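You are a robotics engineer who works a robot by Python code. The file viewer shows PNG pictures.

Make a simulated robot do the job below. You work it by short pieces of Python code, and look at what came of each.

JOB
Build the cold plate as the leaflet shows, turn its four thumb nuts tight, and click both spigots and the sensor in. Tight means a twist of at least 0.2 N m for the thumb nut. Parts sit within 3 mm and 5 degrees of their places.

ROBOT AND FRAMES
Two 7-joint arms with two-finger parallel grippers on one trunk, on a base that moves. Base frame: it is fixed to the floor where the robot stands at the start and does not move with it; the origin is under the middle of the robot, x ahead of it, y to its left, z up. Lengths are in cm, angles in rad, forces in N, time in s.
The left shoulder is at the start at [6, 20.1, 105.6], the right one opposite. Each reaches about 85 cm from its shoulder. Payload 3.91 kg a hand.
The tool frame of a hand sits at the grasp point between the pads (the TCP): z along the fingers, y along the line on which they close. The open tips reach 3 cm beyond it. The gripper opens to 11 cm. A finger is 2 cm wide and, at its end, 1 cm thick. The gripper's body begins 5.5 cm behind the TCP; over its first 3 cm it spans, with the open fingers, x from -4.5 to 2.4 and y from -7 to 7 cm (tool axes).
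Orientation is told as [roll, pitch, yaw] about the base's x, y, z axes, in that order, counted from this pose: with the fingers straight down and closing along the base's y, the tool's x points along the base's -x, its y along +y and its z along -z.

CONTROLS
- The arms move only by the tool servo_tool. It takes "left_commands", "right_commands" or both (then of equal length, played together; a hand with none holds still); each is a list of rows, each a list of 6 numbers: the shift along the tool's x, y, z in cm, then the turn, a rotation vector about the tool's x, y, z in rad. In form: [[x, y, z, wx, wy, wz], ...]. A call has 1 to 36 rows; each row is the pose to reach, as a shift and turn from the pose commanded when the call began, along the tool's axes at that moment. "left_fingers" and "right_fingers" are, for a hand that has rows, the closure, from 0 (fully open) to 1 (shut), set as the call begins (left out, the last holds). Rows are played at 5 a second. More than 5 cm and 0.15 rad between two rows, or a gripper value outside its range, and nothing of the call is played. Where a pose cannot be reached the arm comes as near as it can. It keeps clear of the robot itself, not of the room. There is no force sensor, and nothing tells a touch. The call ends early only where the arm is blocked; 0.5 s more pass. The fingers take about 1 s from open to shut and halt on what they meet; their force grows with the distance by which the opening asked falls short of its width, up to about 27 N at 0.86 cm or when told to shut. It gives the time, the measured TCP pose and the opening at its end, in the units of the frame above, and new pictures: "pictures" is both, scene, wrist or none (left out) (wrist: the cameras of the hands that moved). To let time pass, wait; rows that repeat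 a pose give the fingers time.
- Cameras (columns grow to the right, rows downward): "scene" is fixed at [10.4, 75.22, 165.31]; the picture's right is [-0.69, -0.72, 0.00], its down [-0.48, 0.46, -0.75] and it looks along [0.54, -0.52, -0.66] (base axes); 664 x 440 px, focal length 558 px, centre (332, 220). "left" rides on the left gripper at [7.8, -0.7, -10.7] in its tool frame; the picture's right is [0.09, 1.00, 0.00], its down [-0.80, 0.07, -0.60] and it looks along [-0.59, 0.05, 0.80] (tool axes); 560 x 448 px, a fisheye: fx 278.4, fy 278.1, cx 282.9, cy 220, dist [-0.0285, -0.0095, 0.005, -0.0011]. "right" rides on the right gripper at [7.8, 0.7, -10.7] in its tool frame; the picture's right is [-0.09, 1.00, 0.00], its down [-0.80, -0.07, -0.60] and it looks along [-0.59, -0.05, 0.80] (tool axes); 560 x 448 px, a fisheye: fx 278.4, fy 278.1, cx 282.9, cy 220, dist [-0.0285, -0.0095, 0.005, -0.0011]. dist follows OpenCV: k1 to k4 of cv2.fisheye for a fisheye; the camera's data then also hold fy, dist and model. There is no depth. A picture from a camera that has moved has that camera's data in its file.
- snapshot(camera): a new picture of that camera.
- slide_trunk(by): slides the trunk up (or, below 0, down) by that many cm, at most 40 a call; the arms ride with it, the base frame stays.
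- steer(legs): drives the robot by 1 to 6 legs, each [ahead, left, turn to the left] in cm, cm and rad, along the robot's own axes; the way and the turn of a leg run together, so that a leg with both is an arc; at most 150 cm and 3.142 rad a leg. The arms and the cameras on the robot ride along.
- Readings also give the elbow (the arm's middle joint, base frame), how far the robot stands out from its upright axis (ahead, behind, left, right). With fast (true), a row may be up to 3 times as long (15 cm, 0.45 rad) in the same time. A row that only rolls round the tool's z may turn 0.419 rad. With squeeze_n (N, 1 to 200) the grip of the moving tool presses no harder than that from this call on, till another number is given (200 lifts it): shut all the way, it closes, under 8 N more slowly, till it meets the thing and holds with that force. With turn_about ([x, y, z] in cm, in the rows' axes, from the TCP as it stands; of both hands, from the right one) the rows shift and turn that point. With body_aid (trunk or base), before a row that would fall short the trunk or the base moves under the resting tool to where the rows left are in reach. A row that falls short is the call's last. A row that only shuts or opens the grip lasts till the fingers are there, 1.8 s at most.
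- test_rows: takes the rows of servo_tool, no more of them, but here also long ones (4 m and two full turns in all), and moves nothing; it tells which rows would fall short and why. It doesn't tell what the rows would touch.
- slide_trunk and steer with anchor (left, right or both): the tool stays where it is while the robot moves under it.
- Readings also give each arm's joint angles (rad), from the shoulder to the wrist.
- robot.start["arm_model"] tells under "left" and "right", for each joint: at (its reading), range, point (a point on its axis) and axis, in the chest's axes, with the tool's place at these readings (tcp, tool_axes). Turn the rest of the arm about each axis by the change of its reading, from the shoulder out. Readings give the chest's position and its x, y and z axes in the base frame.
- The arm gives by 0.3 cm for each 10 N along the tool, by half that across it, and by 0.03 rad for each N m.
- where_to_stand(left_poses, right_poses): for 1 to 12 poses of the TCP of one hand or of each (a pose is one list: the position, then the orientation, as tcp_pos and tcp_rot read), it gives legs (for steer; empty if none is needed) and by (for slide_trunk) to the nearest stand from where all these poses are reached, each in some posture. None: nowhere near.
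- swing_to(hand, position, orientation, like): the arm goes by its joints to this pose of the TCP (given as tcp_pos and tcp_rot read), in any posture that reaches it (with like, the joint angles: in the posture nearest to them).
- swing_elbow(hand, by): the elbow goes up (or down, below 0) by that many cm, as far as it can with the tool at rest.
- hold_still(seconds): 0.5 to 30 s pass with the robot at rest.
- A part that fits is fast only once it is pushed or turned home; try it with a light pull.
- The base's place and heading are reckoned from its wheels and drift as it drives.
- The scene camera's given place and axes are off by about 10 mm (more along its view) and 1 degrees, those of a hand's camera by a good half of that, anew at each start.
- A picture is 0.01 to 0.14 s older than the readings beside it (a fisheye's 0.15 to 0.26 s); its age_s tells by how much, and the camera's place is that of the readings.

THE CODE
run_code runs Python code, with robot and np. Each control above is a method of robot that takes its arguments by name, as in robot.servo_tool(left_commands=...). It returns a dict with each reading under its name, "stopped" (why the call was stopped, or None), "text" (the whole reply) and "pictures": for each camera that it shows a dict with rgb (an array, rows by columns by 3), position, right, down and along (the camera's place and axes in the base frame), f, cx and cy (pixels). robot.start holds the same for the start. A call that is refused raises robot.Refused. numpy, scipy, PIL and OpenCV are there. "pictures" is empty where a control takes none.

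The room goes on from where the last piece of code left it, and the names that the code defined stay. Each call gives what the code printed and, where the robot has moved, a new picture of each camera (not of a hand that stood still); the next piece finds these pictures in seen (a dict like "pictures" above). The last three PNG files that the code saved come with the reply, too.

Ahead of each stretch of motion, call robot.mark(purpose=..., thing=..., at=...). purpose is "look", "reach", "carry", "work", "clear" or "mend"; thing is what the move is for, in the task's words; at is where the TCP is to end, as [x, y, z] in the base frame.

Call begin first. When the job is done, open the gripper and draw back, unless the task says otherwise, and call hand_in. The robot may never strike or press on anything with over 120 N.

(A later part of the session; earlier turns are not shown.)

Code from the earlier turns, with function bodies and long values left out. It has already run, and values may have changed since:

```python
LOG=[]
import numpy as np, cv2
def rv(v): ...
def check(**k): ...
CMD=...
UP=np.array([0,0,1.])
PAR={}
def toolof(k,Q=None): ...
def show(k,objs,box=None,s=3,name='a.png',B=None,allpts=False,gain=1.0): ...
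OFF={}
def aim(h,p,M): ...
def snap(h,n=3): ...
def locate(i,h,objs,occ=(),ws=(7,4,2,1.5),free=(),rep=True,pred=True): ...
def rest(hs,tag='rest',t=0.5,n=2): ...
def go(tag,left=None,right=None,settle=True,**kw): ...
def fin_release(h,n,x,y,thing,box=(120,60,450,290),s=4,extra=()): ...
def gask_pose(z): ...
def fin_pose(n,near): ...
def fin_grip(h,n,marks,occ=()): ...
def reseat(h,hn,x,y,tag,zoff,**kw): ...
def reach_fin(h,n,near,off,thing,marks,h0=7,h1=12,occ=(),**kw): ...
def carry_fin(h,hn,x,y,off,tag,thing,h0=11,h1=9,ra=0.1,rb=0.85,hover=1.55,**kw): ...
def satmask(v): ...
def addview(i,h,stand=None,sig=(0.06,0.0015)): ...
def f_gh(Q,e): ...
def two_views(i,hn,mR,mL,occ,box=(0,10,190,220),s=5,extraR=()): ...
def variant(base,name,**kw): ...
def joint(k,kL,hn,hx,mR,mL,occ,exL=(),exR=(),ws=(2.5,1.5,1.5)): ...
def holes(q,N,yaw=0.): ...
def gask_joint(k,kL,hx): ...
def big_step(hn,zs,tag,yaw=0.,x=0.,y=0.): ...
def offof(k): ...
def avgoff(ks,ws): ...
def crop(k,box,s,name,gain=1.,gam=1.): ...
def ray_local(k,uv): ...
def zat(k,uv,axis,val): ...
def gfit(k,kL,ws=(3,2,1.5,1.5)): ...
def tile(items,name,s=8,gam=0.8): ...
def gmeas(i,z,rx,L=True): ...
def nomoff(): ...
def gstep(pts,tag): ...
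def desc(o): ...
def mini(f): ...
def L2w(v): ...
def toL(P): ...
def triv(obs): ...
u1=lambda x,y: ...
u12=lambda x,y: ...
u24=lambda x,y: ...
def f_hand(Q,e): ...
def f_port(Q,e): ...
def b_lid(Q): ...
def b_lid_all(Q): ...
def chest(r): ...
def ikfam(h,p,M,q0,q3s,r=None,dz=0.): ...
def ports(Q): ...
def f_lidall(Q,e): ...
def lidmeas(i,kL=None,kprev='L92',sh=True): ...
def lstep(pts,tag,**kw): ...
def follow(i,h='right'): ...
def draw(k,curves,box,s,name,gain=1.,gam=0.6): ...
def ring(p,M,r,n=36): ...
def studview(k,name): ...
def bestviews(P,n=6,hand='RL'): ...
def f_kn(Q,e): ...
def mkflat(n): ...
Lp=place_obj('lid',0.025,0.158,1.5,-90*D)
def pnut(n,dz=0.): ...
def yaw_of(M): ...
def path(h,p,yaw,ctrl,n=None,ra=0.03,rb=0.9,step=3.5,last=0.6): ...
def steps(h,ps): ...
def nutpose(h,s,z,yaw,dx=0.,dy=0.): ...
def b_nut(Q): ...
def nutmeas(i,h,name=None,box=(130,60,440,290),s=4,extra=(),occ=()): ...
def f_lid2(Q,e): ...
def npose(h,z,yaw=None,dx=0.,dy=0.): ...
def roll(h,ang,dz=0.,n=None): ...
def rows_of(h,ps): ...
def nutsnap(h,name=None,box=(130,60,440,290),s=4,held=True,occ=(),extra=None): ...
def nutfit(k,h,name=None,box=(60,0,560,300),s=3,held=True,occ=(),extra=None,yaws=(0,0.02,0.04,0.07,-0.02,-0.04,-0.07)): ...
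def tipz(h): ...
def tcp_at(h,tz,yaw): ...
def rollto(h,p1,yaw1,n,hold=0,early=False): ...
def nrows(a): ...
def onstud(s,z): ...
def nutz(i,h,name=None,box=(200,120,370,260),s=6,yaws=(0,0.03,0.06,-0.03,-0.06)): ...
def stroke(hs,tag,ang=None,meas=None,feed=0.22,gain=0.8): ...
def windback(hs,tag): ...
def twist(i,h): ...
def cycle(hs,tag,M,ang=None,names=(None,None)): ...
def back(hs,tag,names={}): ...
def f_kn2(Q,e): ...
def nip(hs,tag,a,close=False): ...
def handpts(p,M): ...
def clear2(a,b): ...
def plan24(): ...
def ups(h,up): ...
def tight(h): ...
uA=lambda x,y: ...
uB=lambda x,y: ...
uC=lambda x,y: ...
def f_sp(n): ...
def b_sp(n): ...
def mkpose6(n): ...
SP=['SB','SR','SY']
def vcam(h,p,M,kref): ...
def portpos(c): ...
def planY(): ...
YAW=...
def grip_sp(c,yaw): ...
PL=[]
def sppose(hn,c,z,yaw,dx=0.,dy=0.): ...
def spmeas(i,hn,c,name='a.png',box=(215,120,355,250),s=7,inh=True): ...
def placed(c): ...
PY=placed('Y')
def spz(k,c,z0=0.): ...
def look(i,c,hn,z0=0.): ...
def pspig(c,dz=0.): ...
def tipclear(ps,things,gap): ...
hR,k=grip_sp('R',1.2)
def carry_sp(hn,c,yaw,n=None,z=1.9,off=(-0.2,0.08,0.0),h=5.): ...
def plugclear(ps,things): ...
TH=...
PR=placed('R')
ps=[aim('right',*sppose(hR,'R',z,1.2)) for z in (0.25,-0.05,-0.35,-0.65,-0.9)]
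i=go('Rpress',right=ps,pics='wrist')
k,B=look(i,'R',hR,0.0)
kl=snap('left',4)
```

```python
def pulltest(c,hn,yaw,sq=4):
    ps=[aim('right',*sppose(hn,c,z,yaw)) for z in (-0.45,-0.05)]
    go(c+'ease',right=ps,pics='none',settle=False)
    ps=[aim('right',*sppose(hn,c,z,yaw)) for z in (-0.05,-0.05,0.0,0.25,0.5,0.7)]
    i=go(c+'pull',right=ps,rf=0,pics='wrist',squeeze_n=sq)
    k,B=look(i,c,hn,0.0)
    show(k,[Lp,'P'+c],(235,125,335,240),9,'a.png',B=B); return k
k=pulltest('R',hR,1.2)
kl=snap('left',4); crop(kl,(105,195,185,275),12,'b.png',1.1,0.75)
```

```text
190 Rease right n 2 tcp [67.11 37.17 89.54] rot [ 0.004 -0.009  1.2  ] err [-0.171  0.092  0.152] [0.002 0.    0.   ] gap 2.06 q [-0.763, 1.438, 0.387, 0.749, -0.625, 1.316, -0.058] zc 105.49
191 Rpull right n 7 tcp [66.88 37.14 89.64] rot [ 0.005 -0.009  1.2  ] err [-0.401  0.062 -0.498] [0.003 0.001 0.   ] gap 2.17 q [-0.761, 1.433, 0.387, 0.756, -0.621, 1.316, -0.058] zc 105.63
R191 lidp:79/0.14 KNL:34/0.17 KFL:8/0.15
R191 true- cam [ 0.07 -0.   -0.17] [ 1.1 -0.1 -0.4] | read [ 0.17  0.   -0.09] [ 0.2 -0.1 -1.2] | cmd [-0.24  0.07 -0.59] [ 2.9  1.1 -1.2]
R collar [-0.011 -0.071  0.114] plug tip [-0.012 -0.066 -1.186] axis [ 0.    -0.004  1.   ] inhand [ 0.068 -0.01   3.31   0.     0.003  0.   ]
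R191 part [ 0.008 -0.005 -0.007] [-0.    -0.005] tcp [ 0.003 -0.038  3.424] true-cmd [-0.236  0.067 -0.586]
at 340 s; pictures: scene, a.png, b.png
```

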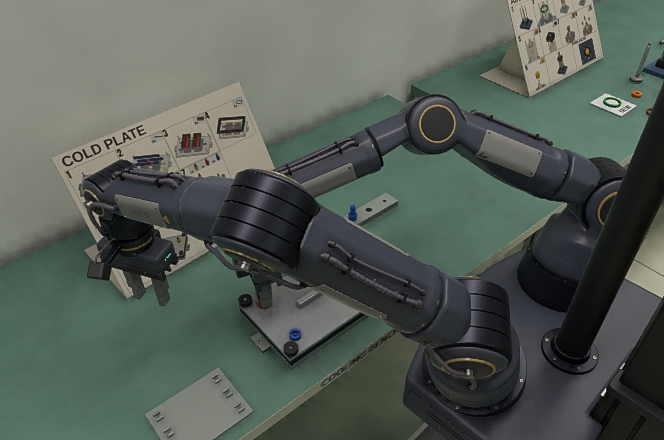

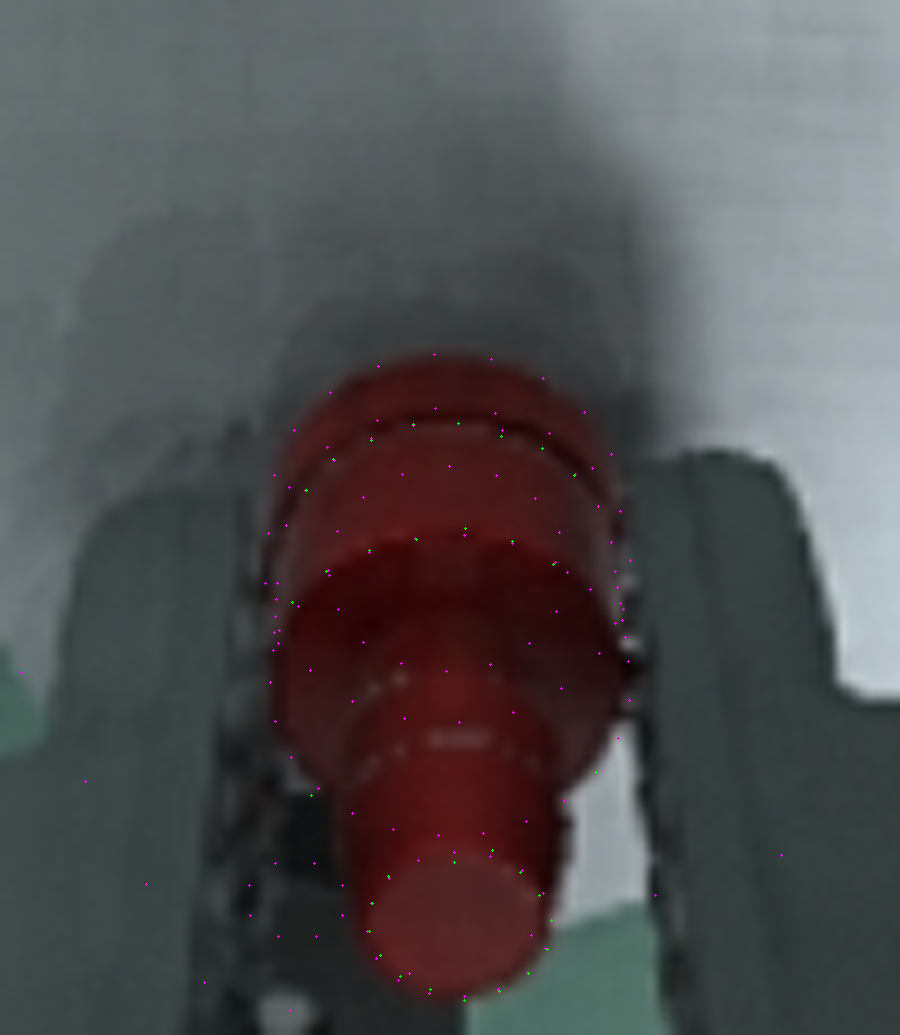

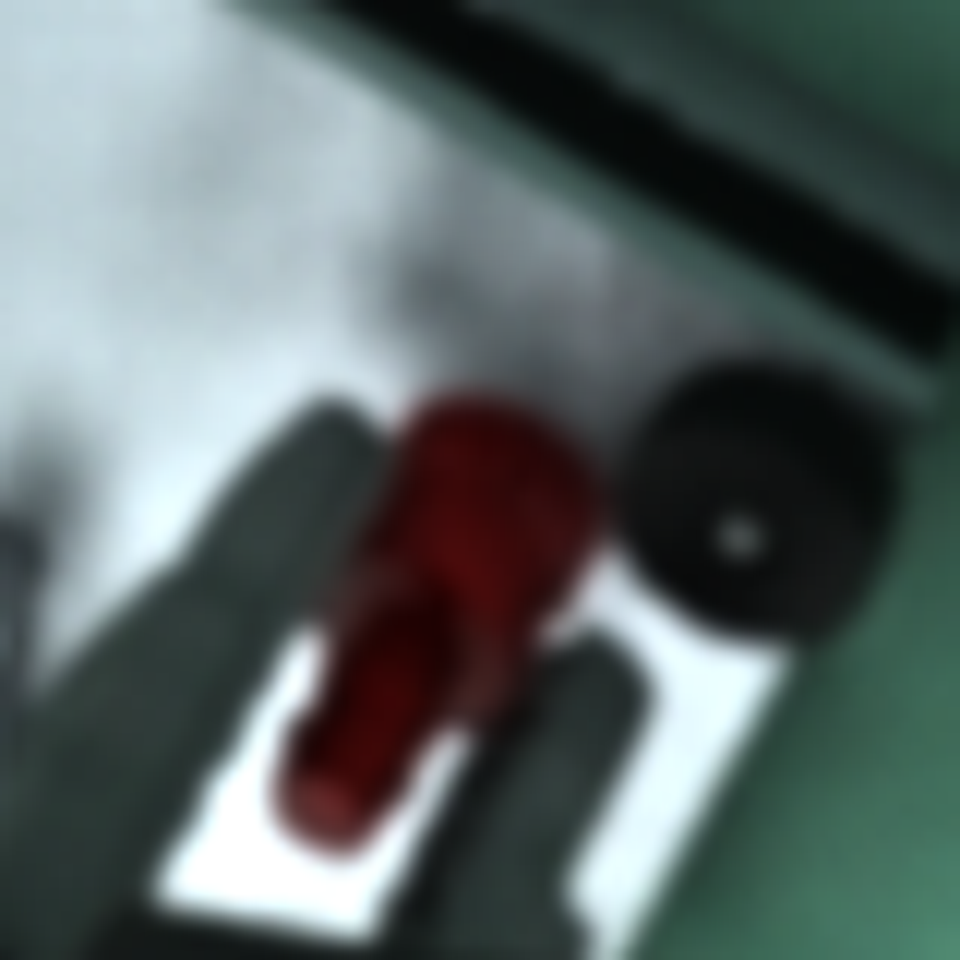

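```python
PAR[PR][:]=np.r_[portpos('R')+UP*-0.02,0,0]; PL.append(PR)
p0,M0=CMD['right']
robot.mark(purpose='clear',thing='red spigot',at=[float(v) for v in p0+UP*4.0])
OFF['right']=(np.array([-0.2,0.05,-0.15]),np.eye(3))
pre=[(p0,M0),(p0,M0),(p0+UP*0.7,M0),(p0+UP*2.3,M0),(p0+UP*4.0,M0)]
TH['red']=(*portpos('R')[:2],89.9,0.65)
# dry run of the reach that follows
save=CMD['right']; CMD['right']=pre[-1]; OFF['right']=(np.array([-0.16,0.04,0.25]),np.eye(3))
ctrlB=lambda a,b:[a+UP*1.8+(b-a)*[0.1,0.1,0],(a+b)/2*[1,1,0]+[0,0,96],b+UP*9,b+UP*6,b+UP*2.5]
ps=path('right',pspig('B',0.4),1.5,ctrlB,ra=0.05,rb=0.8,step=3.2)
print(steps('right',ps),[tipclear(ps,{n:TH[n] if n!='blue' else TH[n][:3]+(0.6,)},3.4) for n in TH])
CMD['right']=save
print(len(ps),check(right=pre+ps))
```

```text
(np.float64(3.2350595725828617), np.float64(0.04364862936428178)) [(np.float64(4.913889591232655), 'sensor', 5), (np.float64(1.0412646494349964), 'blue', 11), (np.float64(5.175127438572557), 'FR', 8), (np.float64(4.942852756037306), 'FL', 0), (np.float64(9.80225436448022), 'NL', 0), (np.float64(1.837297415778136), 'red', 0)]
14 every row is in reach
at 340 s; pictures: scene
```

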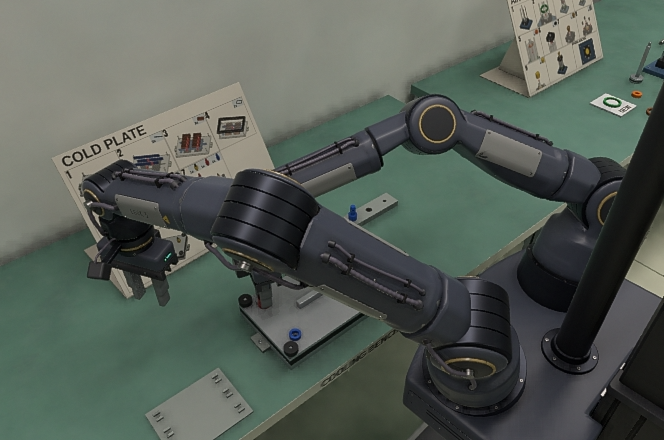

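```python
p0,M0=CMD['right']
pre=[(p0-UP*0.2,M0),(p0-UP*0.2,M0),(p0,M0),(p0+UP*0.8,M0),(p0+UP*2.3,M0),(p0+UP*4.0,M0)]
robot.mark(purpose='clear',thing='red spigot',at=[float(v) for v in p0+UP*4.0])
iRrel=go('Rrel',right=pre,rf=3.4,pics='wrist',settle=False)
robot.mark(purpose='reach',thing='blue spigot',at=[float(v) for v in pspig('B')])
OFF['right']=(np.array([-0.16,0.04,0.25]),np.eye(3))
ps=path('right',pspig('B',0.4),1.5,ctrlB,ra=0.05,rb=0.8,step=3.2)
i=go('Bdown',right=ps,pics='wrist',squeeze_n=200); YAW['right']=1.5
O1=OFF['right']; OFF['right']=(np.array([-0.2,0.05,-0.2]),np.eye(3))
k,B=look(iRrel,'R',hR); show(k,[Lp,PR],(245,105,325,205),10,'b.png',B=B)
OFF['right']=O1
k,B,sd=locate(i,'right',['hold']+SP,occ=SP)
print('tool-target',toolof(k)[0]-pspig('B'))
show(k,['hold']+SP,(215,120,355,260),7,'a.png',B=B)
```

```text
193 Rrel right n 6 tcp [66.92 37.05 94.1 ] rot [ 0.005 -0.007  1.2  ] err [-0.361 -0.028 -0.038] [0.001 0.002 0.   ] gap 3.38 q [-0.784, 1.379, 0.396, 0.714, -0.6, 1.408, -0.075] zc 105.64
194 Bdown right n 15 tcp [74.22  5.96 87.22] rot [ 0.    -0.002  1.502] err [ 0.066 -0.144  0.193] [ 0.002 -0.     0.002] gap 3.38 q [-0.126, 0.956, 0.354, 1.529, -0.768, 0.979, -0.611] zc 105.41
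R193 lidp:97/0.18 KNL:36/0.35 KFL:2/0.32 PR:32/0.64
R193 true- cam [-0.03  0.01 -0.15] [ 0.2 -0.6  0.8] | read [ 0.07 -0.01  0.02] [ 0.7 -0.2 -0.2] | cmd [-0.29 -0.04 -0.02] [ 1.6  1.7 -0.2]
R collar [-0.062 -0.186  4.683] plug tip [-0.063 -0.183  3.383] axis [ 0.001 -0.003  1.   ] inhand [ 0.068 -0.01   3.31   0.     0.003  0.   ]
R193 part [-0.006 -0.01   0.035] [-0.002 -0.005] tcp [-0.053 -0.144  7.993] true-cmd [-0.293 -0.04  -0.017]
R194 hold:21/0.14 SB:55/0.29
R194 true- cam [-0.09 -0.03 -0.15] [-0.7  1.6  2.1] | read [-0.09 -0.05 -0.17] [ 1.8 -1.4  2.1] | cmd [-0.02 -0.2   0.03] [ 3.8 -1.5  4.1]
tool-target [ 0.141 -0.236  0.177]
at 345 s; pictures: scene, right, b.png, a.png
```

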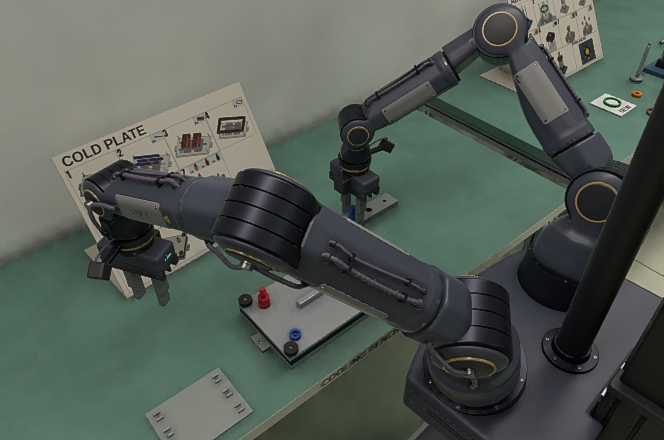

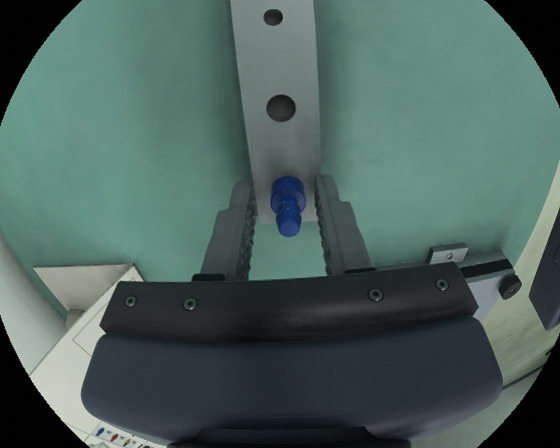

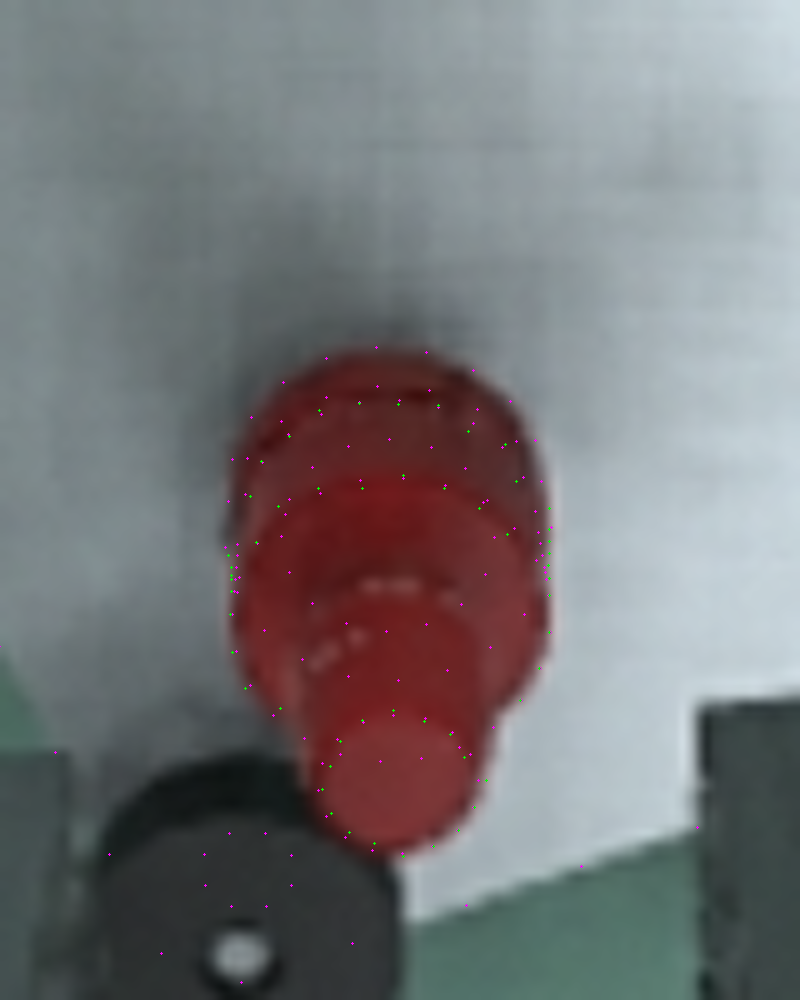

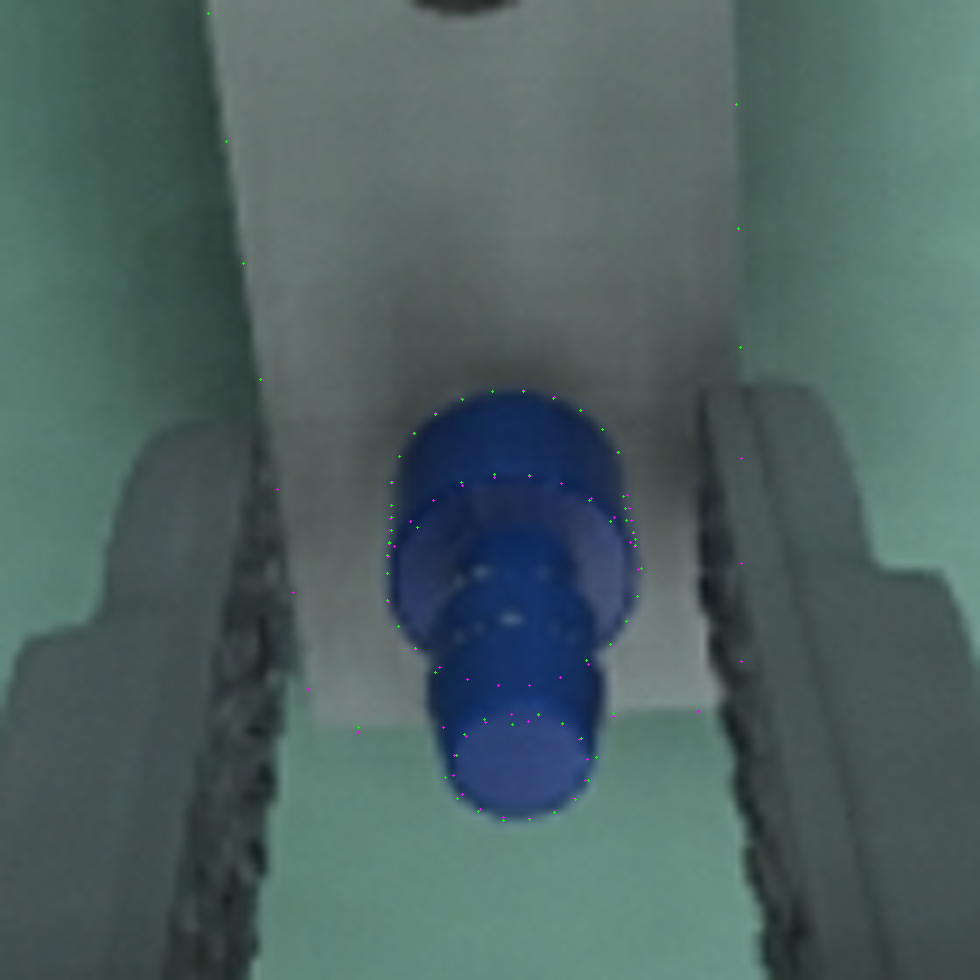

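```python
OFF['right']=(np.array([-0.03,-0.19,0.03]),OFF['right'][1])
hB,k=grip_sp('B',1.5)
print(PAR['SB'])
```

```text
195 Bgrip right n 5 tcp [74.12  6.17 86.79] rot [-0.001  0.001  1.494] err [ 0.086 -0.136 -0.054] [ 0.    -0.002 -0.002] gap 1.86 q [-0.133, 0.962, 0.351, 1.529, -0.768, 0.976, -0.597] zc 105.41
R195 hold:18/0.21 SB:28/0.34
R195 true- cam [-0.17  0.06 -0.13] [-2.   0.7  1.1] | read [-0.06 -0.04  0.09] [ 1.  -0.2  1.2] | cmd [ 0.03 -0.17  0.03] [ 1.4 -1.7 -0.8]
inhand [0.03  0.002 3.261 0.    0.    0.   ] tool-target [0.001 0.03  0.001]
196 Blift right n 4 tcp [73.91  6.39 89.64] rot [-0.001 -0.001  1.494] err [-0.124  0.084 -0.004] [ 0.002 -0.002 -0.002] gap 1.86 q [-0.143, 0.915, 0.372, 1.522, -0.737, 1.03, -0.609] zc 105.41
R196 hold:21/0.13
R196 true- cam [-0.12 -0.01 -0.07] [-1.7  0.4  2.8] | read [-0.03  0.02 -0.07] [1.8 0.  1.4] | cmd [-0.15  0.11 -0.07] [ 4.2 -1.7 -0.5]
R196 SBh:28/0.44
inhand [0.069 0.003 3.252 0.    0.008 0.   ] [0.016 0.021 0.019 0.006 0.005 0.001]
[74.061  6.104 83.617  0.011 -0.008]
at 347 s; pictures: scene, right, a.png, b.png
```

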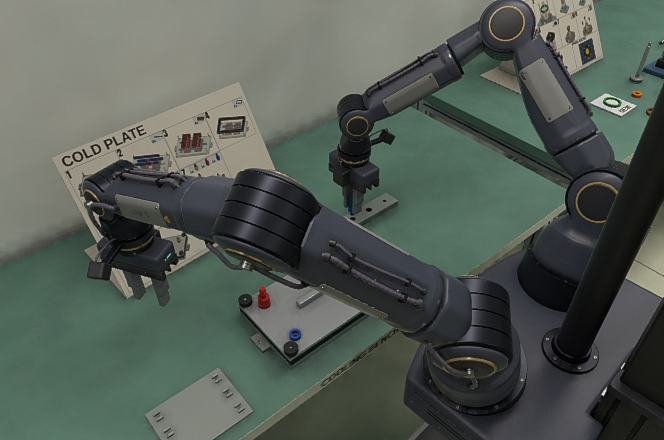

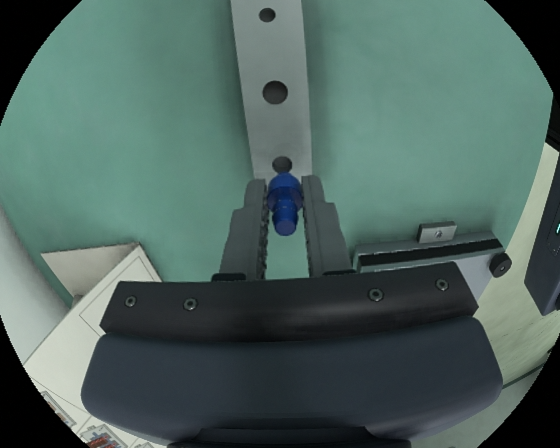

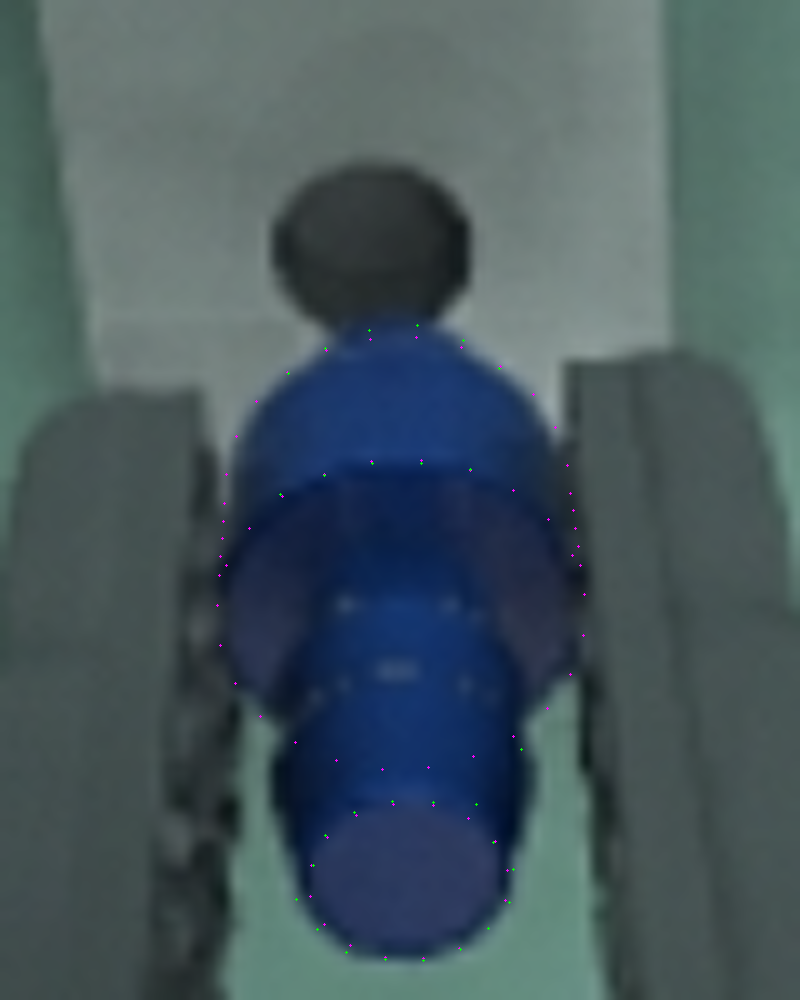

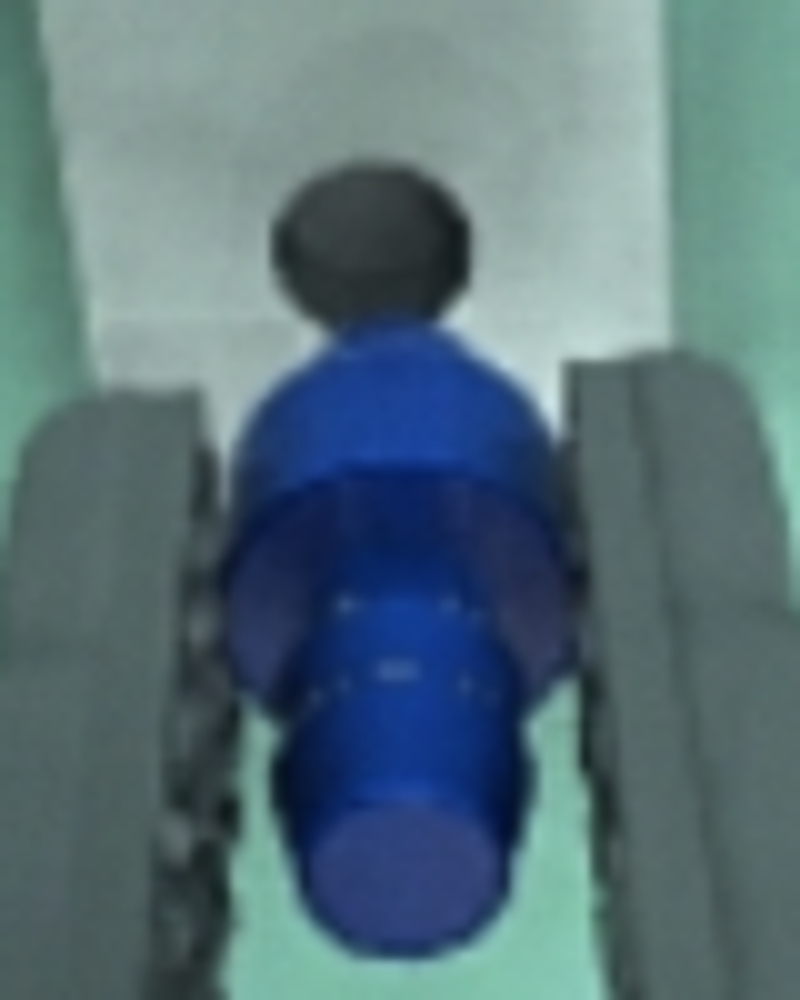

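```python
PAR[hB][:]=[0.045,0.0,3.30,0,0.004,0]
TH.pop('blue'); TH['handle']=(61.6,28.7,86.95,4.0)
OFF['right']=(np.array([-0.26,0.17,-0.05]),np.eye(3))
p,M=sppose(hB,'B',1.85,1.8)
ps=path('right',p,1.8,lambda a,b:[a+UP*4,a+UP*7+(b-a)*[0.1,0.1,0],(a+b)/2*[1,1,0]+[0,0,96.5],b+UP*4.5+(a-b)*[0.2,0.2,0],b+UP*4.5,b+UP*2.5],ra=0.15,rb=0.85,step=3.2)
print(steps('right',ps),plugclear(ps,TH),tipclear(ps,TH,1.9),clear2([CMD['left']]*len(ps),ps),[np.round(p,1) for p,M in ps])
print(check(right=ps)); print(LOG[-1]['r']['left_elbow'] if 'left_elbow' in LOG[-1]['r'] else list(LOG[-1]['r']))
```

```text
(np.float64(3.289992462356796), np.float64(0.04399466336532487)) {'sensor': np.float64(2.3), 'FR': np.float64(3.55), 'FL': np.float64(9.59), 'NL': np.float64(1.03), 'red': np.float64(6.42), 'handle': np.float64(3.38)} (np.float64(1.6329946305569327), 'NL', 14) 7.620015009729448 [array([73.8,  6.8, 91.7]), array([72.9,  8.5, 93.3]), array([71.7, 10.8, 94.4]), array([70.4, 13.3, 95. ]), array([69. , 16.1, 95.4]), array([67.5, 18.9, 95.7]), array([66. , 21.9, 95.8]), array([64.5, 24.8, 95.8]), array([63. , 27.7, 95.7]), array([61.5, 30.4, 95.6]), array([60.2, 33.1, 95.2]), array([58.9, 35.5, 94.6]), array([58. , 37.4, 93.4]), array([57.8, 37.7, 91.9]), array([57.7, 37.8, 91.3])]
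every row is in reach
[45.22, 49.55, 127.45]
at 347 s; pictures: scene
```

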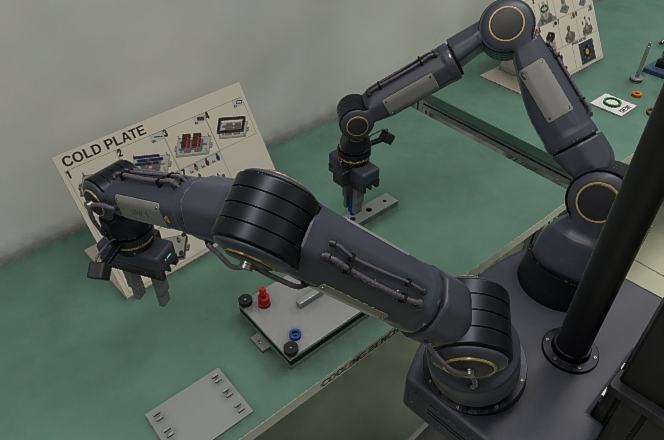

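```python
i=go('Bcarry',right=ps,pics='both'); YAW['right']=1.8
PB=placed('B')
k,d=spmeas(i,hB,'B',inh=False); print(offof(k))
O0=OFF['right']
B=spz(k,'R'); B=spz(k,'Y'); crop(k,(60,0,400,260),3,'b.png',1.2,0.75)
```

```text
197 Bcarry right n 16 tcp [57.66 37.6  91.34] rot [ 0.001 -0.004  1.794] err [-0.072 -0.192  0.017] [ 0.004  0.002 -0.006] gap 1.86 q [-0.806, 1.307, 0.499, 1.07, -0.702, 1.241, -0.387] zc 105.68
R197 lidp:62/0.17 KFL:25/0.26 PR:55/0.39
R197 true- cam [-0.03 -0.03  0.25] [-2.4  1.2  0.3] | read [-0.02 -0.    0.26] [-0.2  0.3  1.9] | cmd [-0.09 -0.19  0.27] [ 3.4  2.1 -4.1]
B collar [ 0.2   -0.31   2.172] plug tip [ 0.201 -0.294  0.872] axis [-0.001 -0.012  1.   ] inhand [0.045 0.    3.3   0.    0.004 0.   ]
(array([-0.091, -0.193,  0.273]), array([ 0.003,  0.002, -0.004]))
R197 part [ 0.002 -0.007  0.009] [ 0.001 -0.006] tcp [-9.401  0.416  5.468] true-cmd [-0.091 -0.193  0.273]
R197 part [0. 0. 0.] [0. 0.] tcp [-6.51  17.851  5.459] true-cmd [-0.091 -0.193  0.273]
at 351 s; pictures: scene, right, a.png, b.png
```

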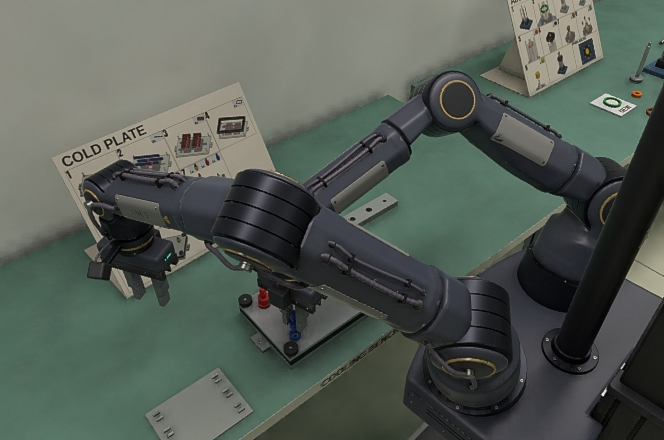

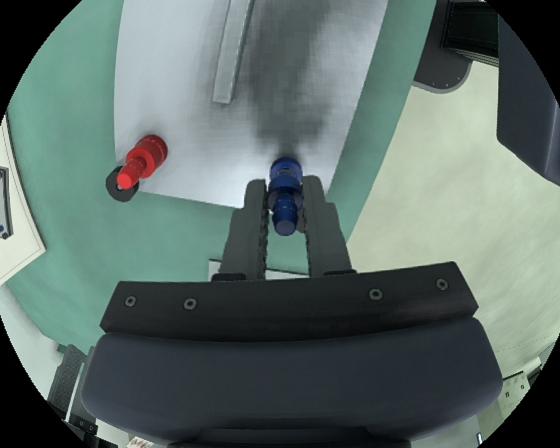

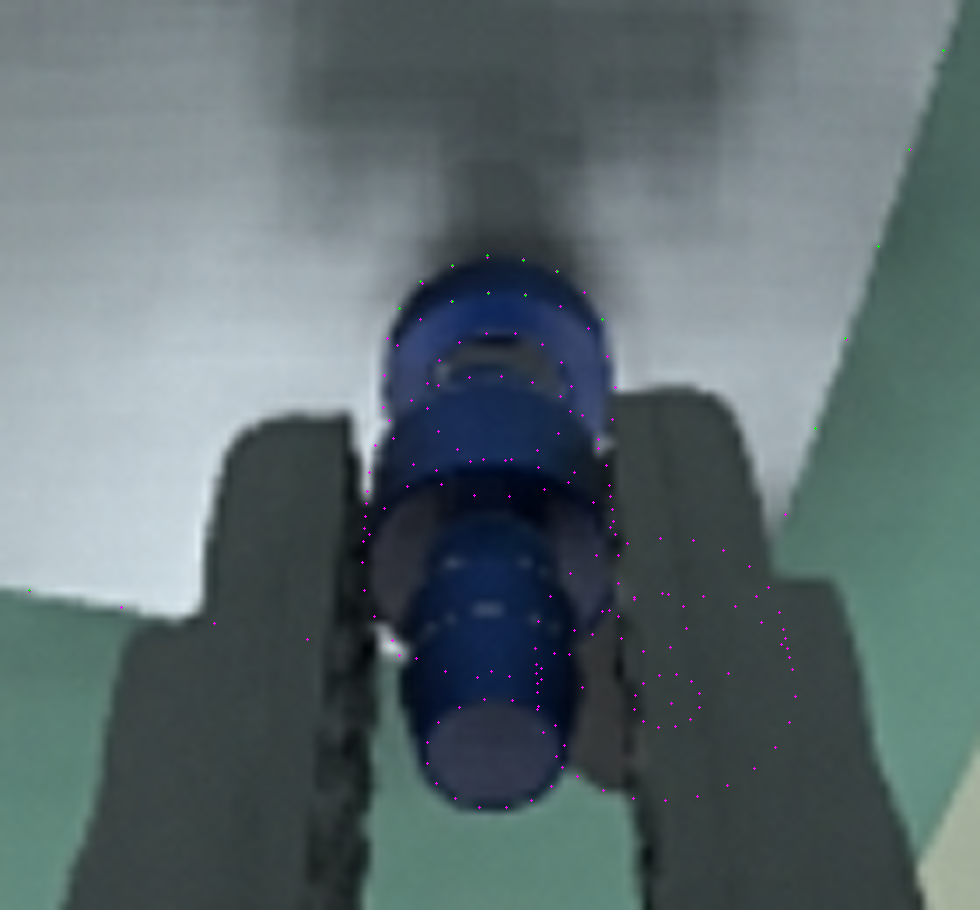

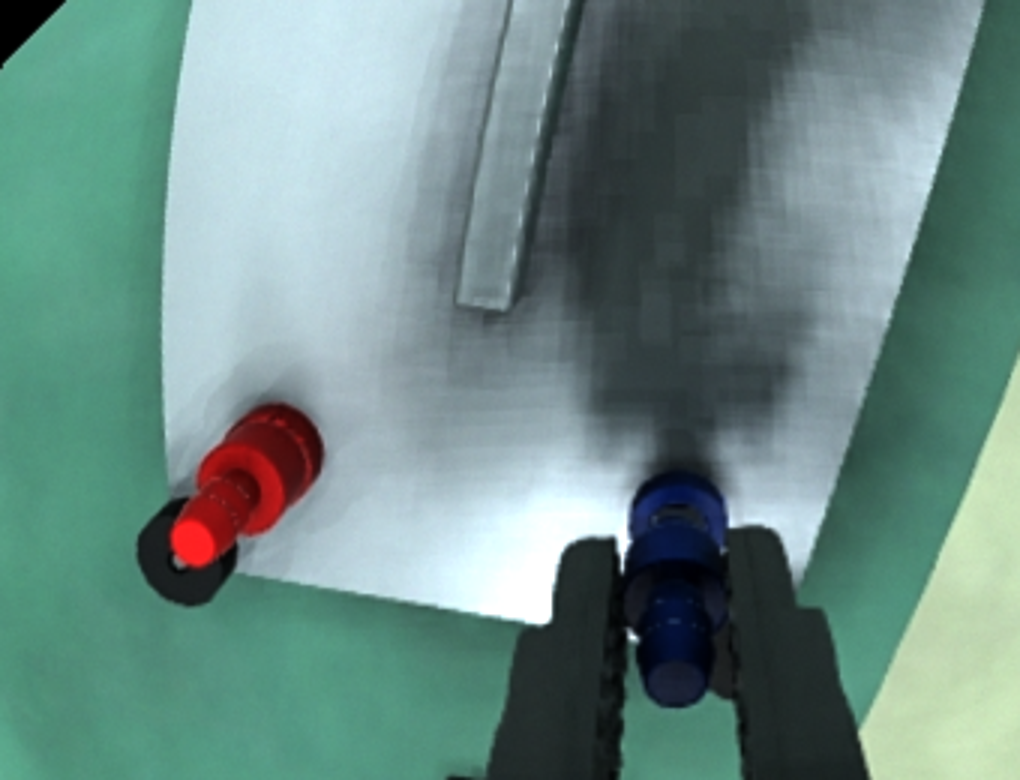

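```python
PAR[PY][:]=np.r_[portpos('Y')+UP*-0.03,0,0]
OFF['right']=(np.array([-0.11,-0.15,0.12]),rv([0.002,0.001,-0.003]))
ps=[aim('right',*sppose(hB,'B',z,1.8)) for z in (1.85,1.55)]
i=go('Bmouth',right=ps,pics='wrist')
k,d=spmeas(i,hB,'B',inh=False); print(offof(k))
kl=snap('left',4); crop(kl,(45,160,125,240),12,'b.png',1.1,0.75)
```

```text
198 Bmouth right n 3 tcp [57.47 38.08 90.84] rot [0.005 0.008 1.805] err [-0.112 -0.032 -0.013] [ 0.002 -0.     0.002] gap 1.86 q [-0.819, 1.332, 0.496, 1.04, -0.702, 1.257, -0.398] zc 105.68
R198 lidp:58/0.16 KNL:1/0.30 KFL:24/0.29 PR:55/0.31
R198 true- cam [-0.09  0.01  0.01] [-0.8  1.  -0.9] | read [-0.01 -0.06  0.01] [-0.5  0.3 -0.7] | cmd [-0.12 -0.09 -0.  ] [1.  0.  1.3]
B collar [-0.013  0.058  1.425] plug tip [-0.012  0.056  0.125] axis [-0.001  0.001  1.   ] inhand [0.045 0.    3.3   0.    0.004 0.   ]
(array([-0.123, -0.088, -0.005]), array([0.001, 0.   , 0.001]))
at 352 s; pictures: scene, right, a.png, b.png
```

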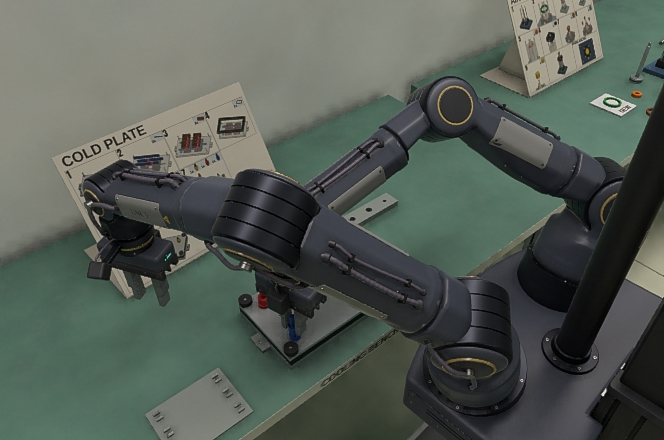

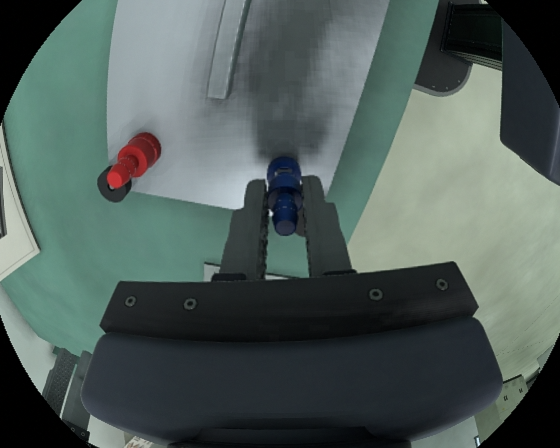

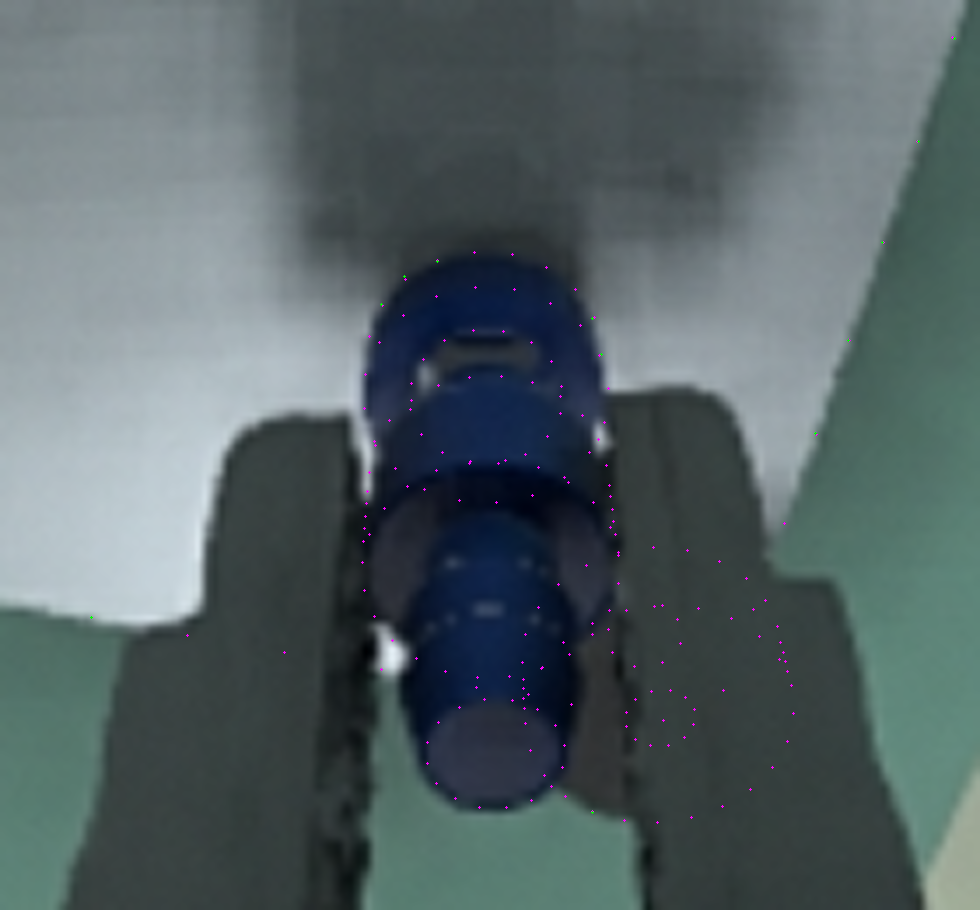

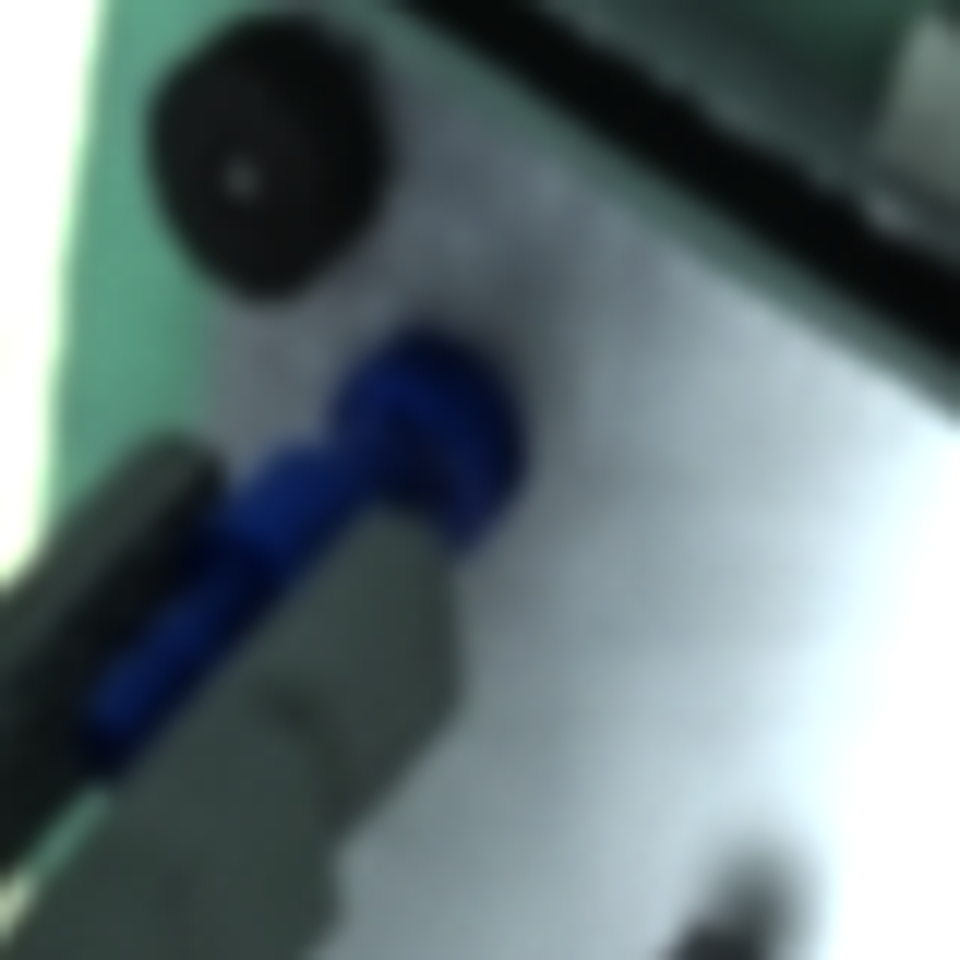

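```python
OFF['right']=(np.array([-0.125,-0.085,0.02]),rv([0.001,0.0,0.0]))
robot.mark(purpose='work',thing='click the blue spigot into its port',at=[float(v) for v in sppose(hB,'B',0,1.8)[0]])
ps=[aim('right',*sppose(hB,'B',z,1.8)) for z in (1.3,1.05,0.8,0.55)]
i=go('Bin',right=ps,pics='wrist')
k,B=look(i,'B',hB,0.6)
show(k,[Lp,PB],(235,130,335,245),9,'a.png',B=B)
```

```text
200 Bin right n 5 tcp [57.49 37.8  89.85] rot [0.004 0.012 1.806] err [-0.107 -0.247 -0.103] [-0.003 -0.003  0.006] gap 1.86 q [-0.819, 1.344, 0.487, 1.047, -0.707, 1.239, -0.393] zc 105.68
R200 lidp:56/0.18 KNL:4/0.14 KFL:19/0.27 PR:55/0.35
R200 true- cam [-0.23  0.04  0.1 ] [-0.5  2.7  1.6] | read [-0.03  0.15  0.17] [-0.  -0.1 -1.1] | cmd [-0.14 -0.1   0.07] [-3.2 -3.2  4.9]
B collar [ 0.    -0.028  0.596] plug tip [ 0.005 -0.033 -0.704] axis [-0.004  0.004  1.   ] inhand [0.045 0.    3.3   0.    0.004 0.   ]
R200 part [ 0.015 -0.026  0.622] [-0.008  0.004] tcp [-0.009  0.058  3.896] true-cmd [-0.138 -0.099  0.066]
at 353 s; pictures: scene, right, a.png
```

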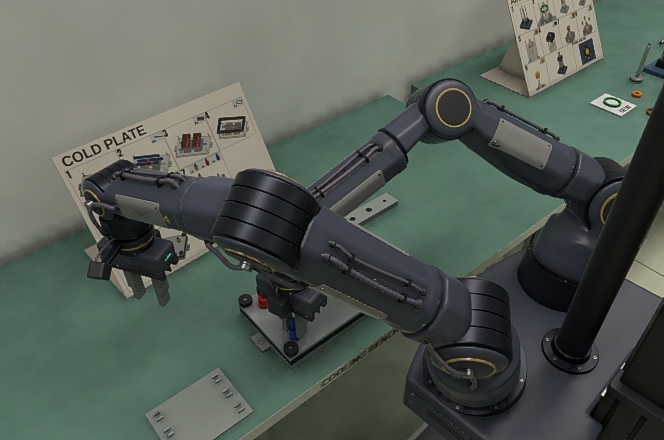

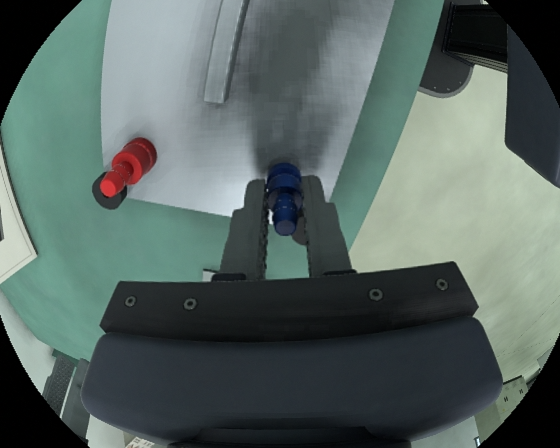

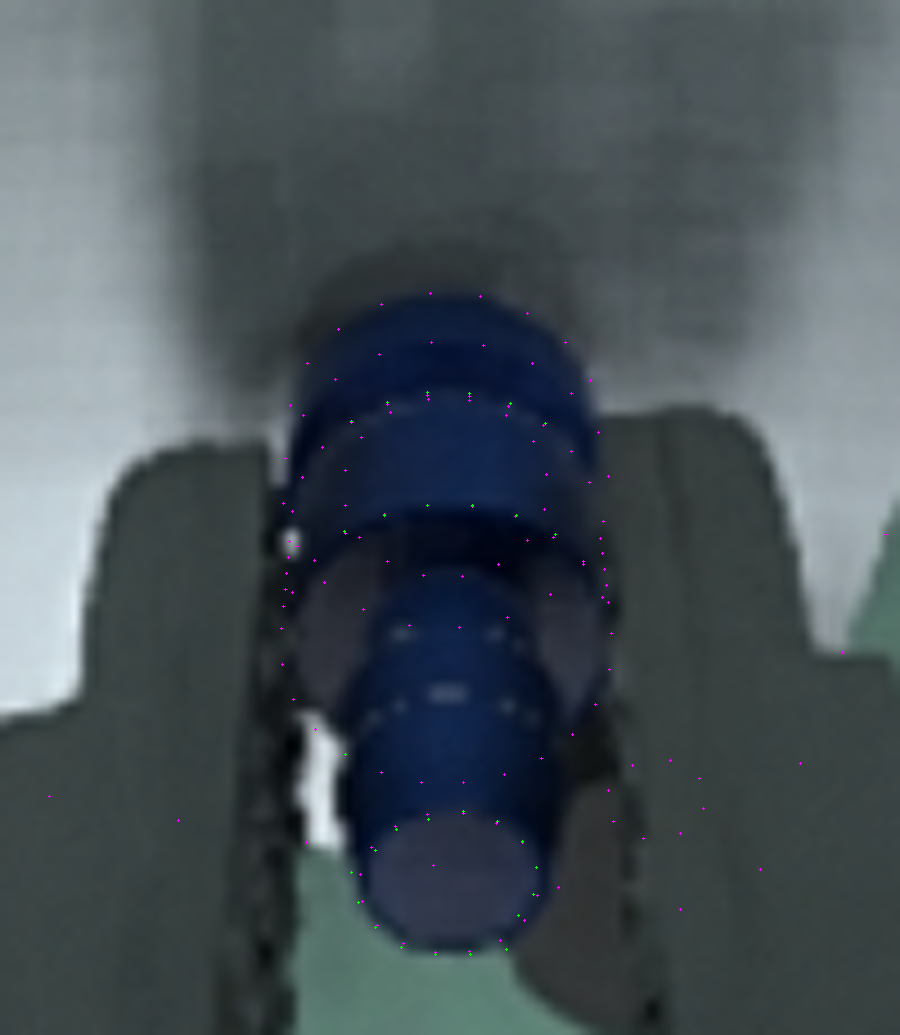

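```python
OFF['right']=(np.array([-0.13,-0.09,0.0]),rv([0.0,-0.001,0.002]))
ps=[aim('right',*sppose(hB,'B',z,1.8)) for z in (0.25,-0.05,-0.35,-0.65,-0.9)]
i=go('Bpress',right=ps,pics='wrist')
k,B=look(i,'B',hB,0.0)
show(k,[Lp,PB],(235,130,335,245),9,'a.png',B=B,gain=1.5)
kl=snap('left',4); crop(kl,(45,160,125,240),12,'b.png',1.3,0.65)
```

```text
201 Bpress right n 6 tcp [57.49 37.9  89.67] rot [0.005 0.007 1.796] err [-0.112 -0.152  1.147] [ 0.    -0.002 -0.002] gap 1.86 q [-0.817, 1.353, 0.483, 1.042, -0.705, 1.234, -0.389] zc 105.63
R201 lidp:52/0.17 KNL:5/0.16 KFL:10/0.25 PR:55/0.29
R201 true- cam [-0.09 -0.06 -0.18] [-1.3  1.5  1.5] | read [-0.   -0.01 -0.12] [-1.1  0.3  0.6] | cmd [-0.12 -0.16  1.03] [-0.6 -1.7 -1.4]
B collar [ 0.021 -0.075  0.13 ] plug tip [ 0.022 -0.076 -1.17 ] axis [-0.001  0.001  1.   ] inhand [0.045 0.    3.3   0.    0.004 0.   ]
R201 part [ 0.012 -0.013  0.06 ] [-0.002  0.006] tcp [ 0.018 -0.003  3.43 ] true-cmd [-0.116 -0.164  1.03 ]
at 354 s; pictures: scene, right, a.png, b.png
```

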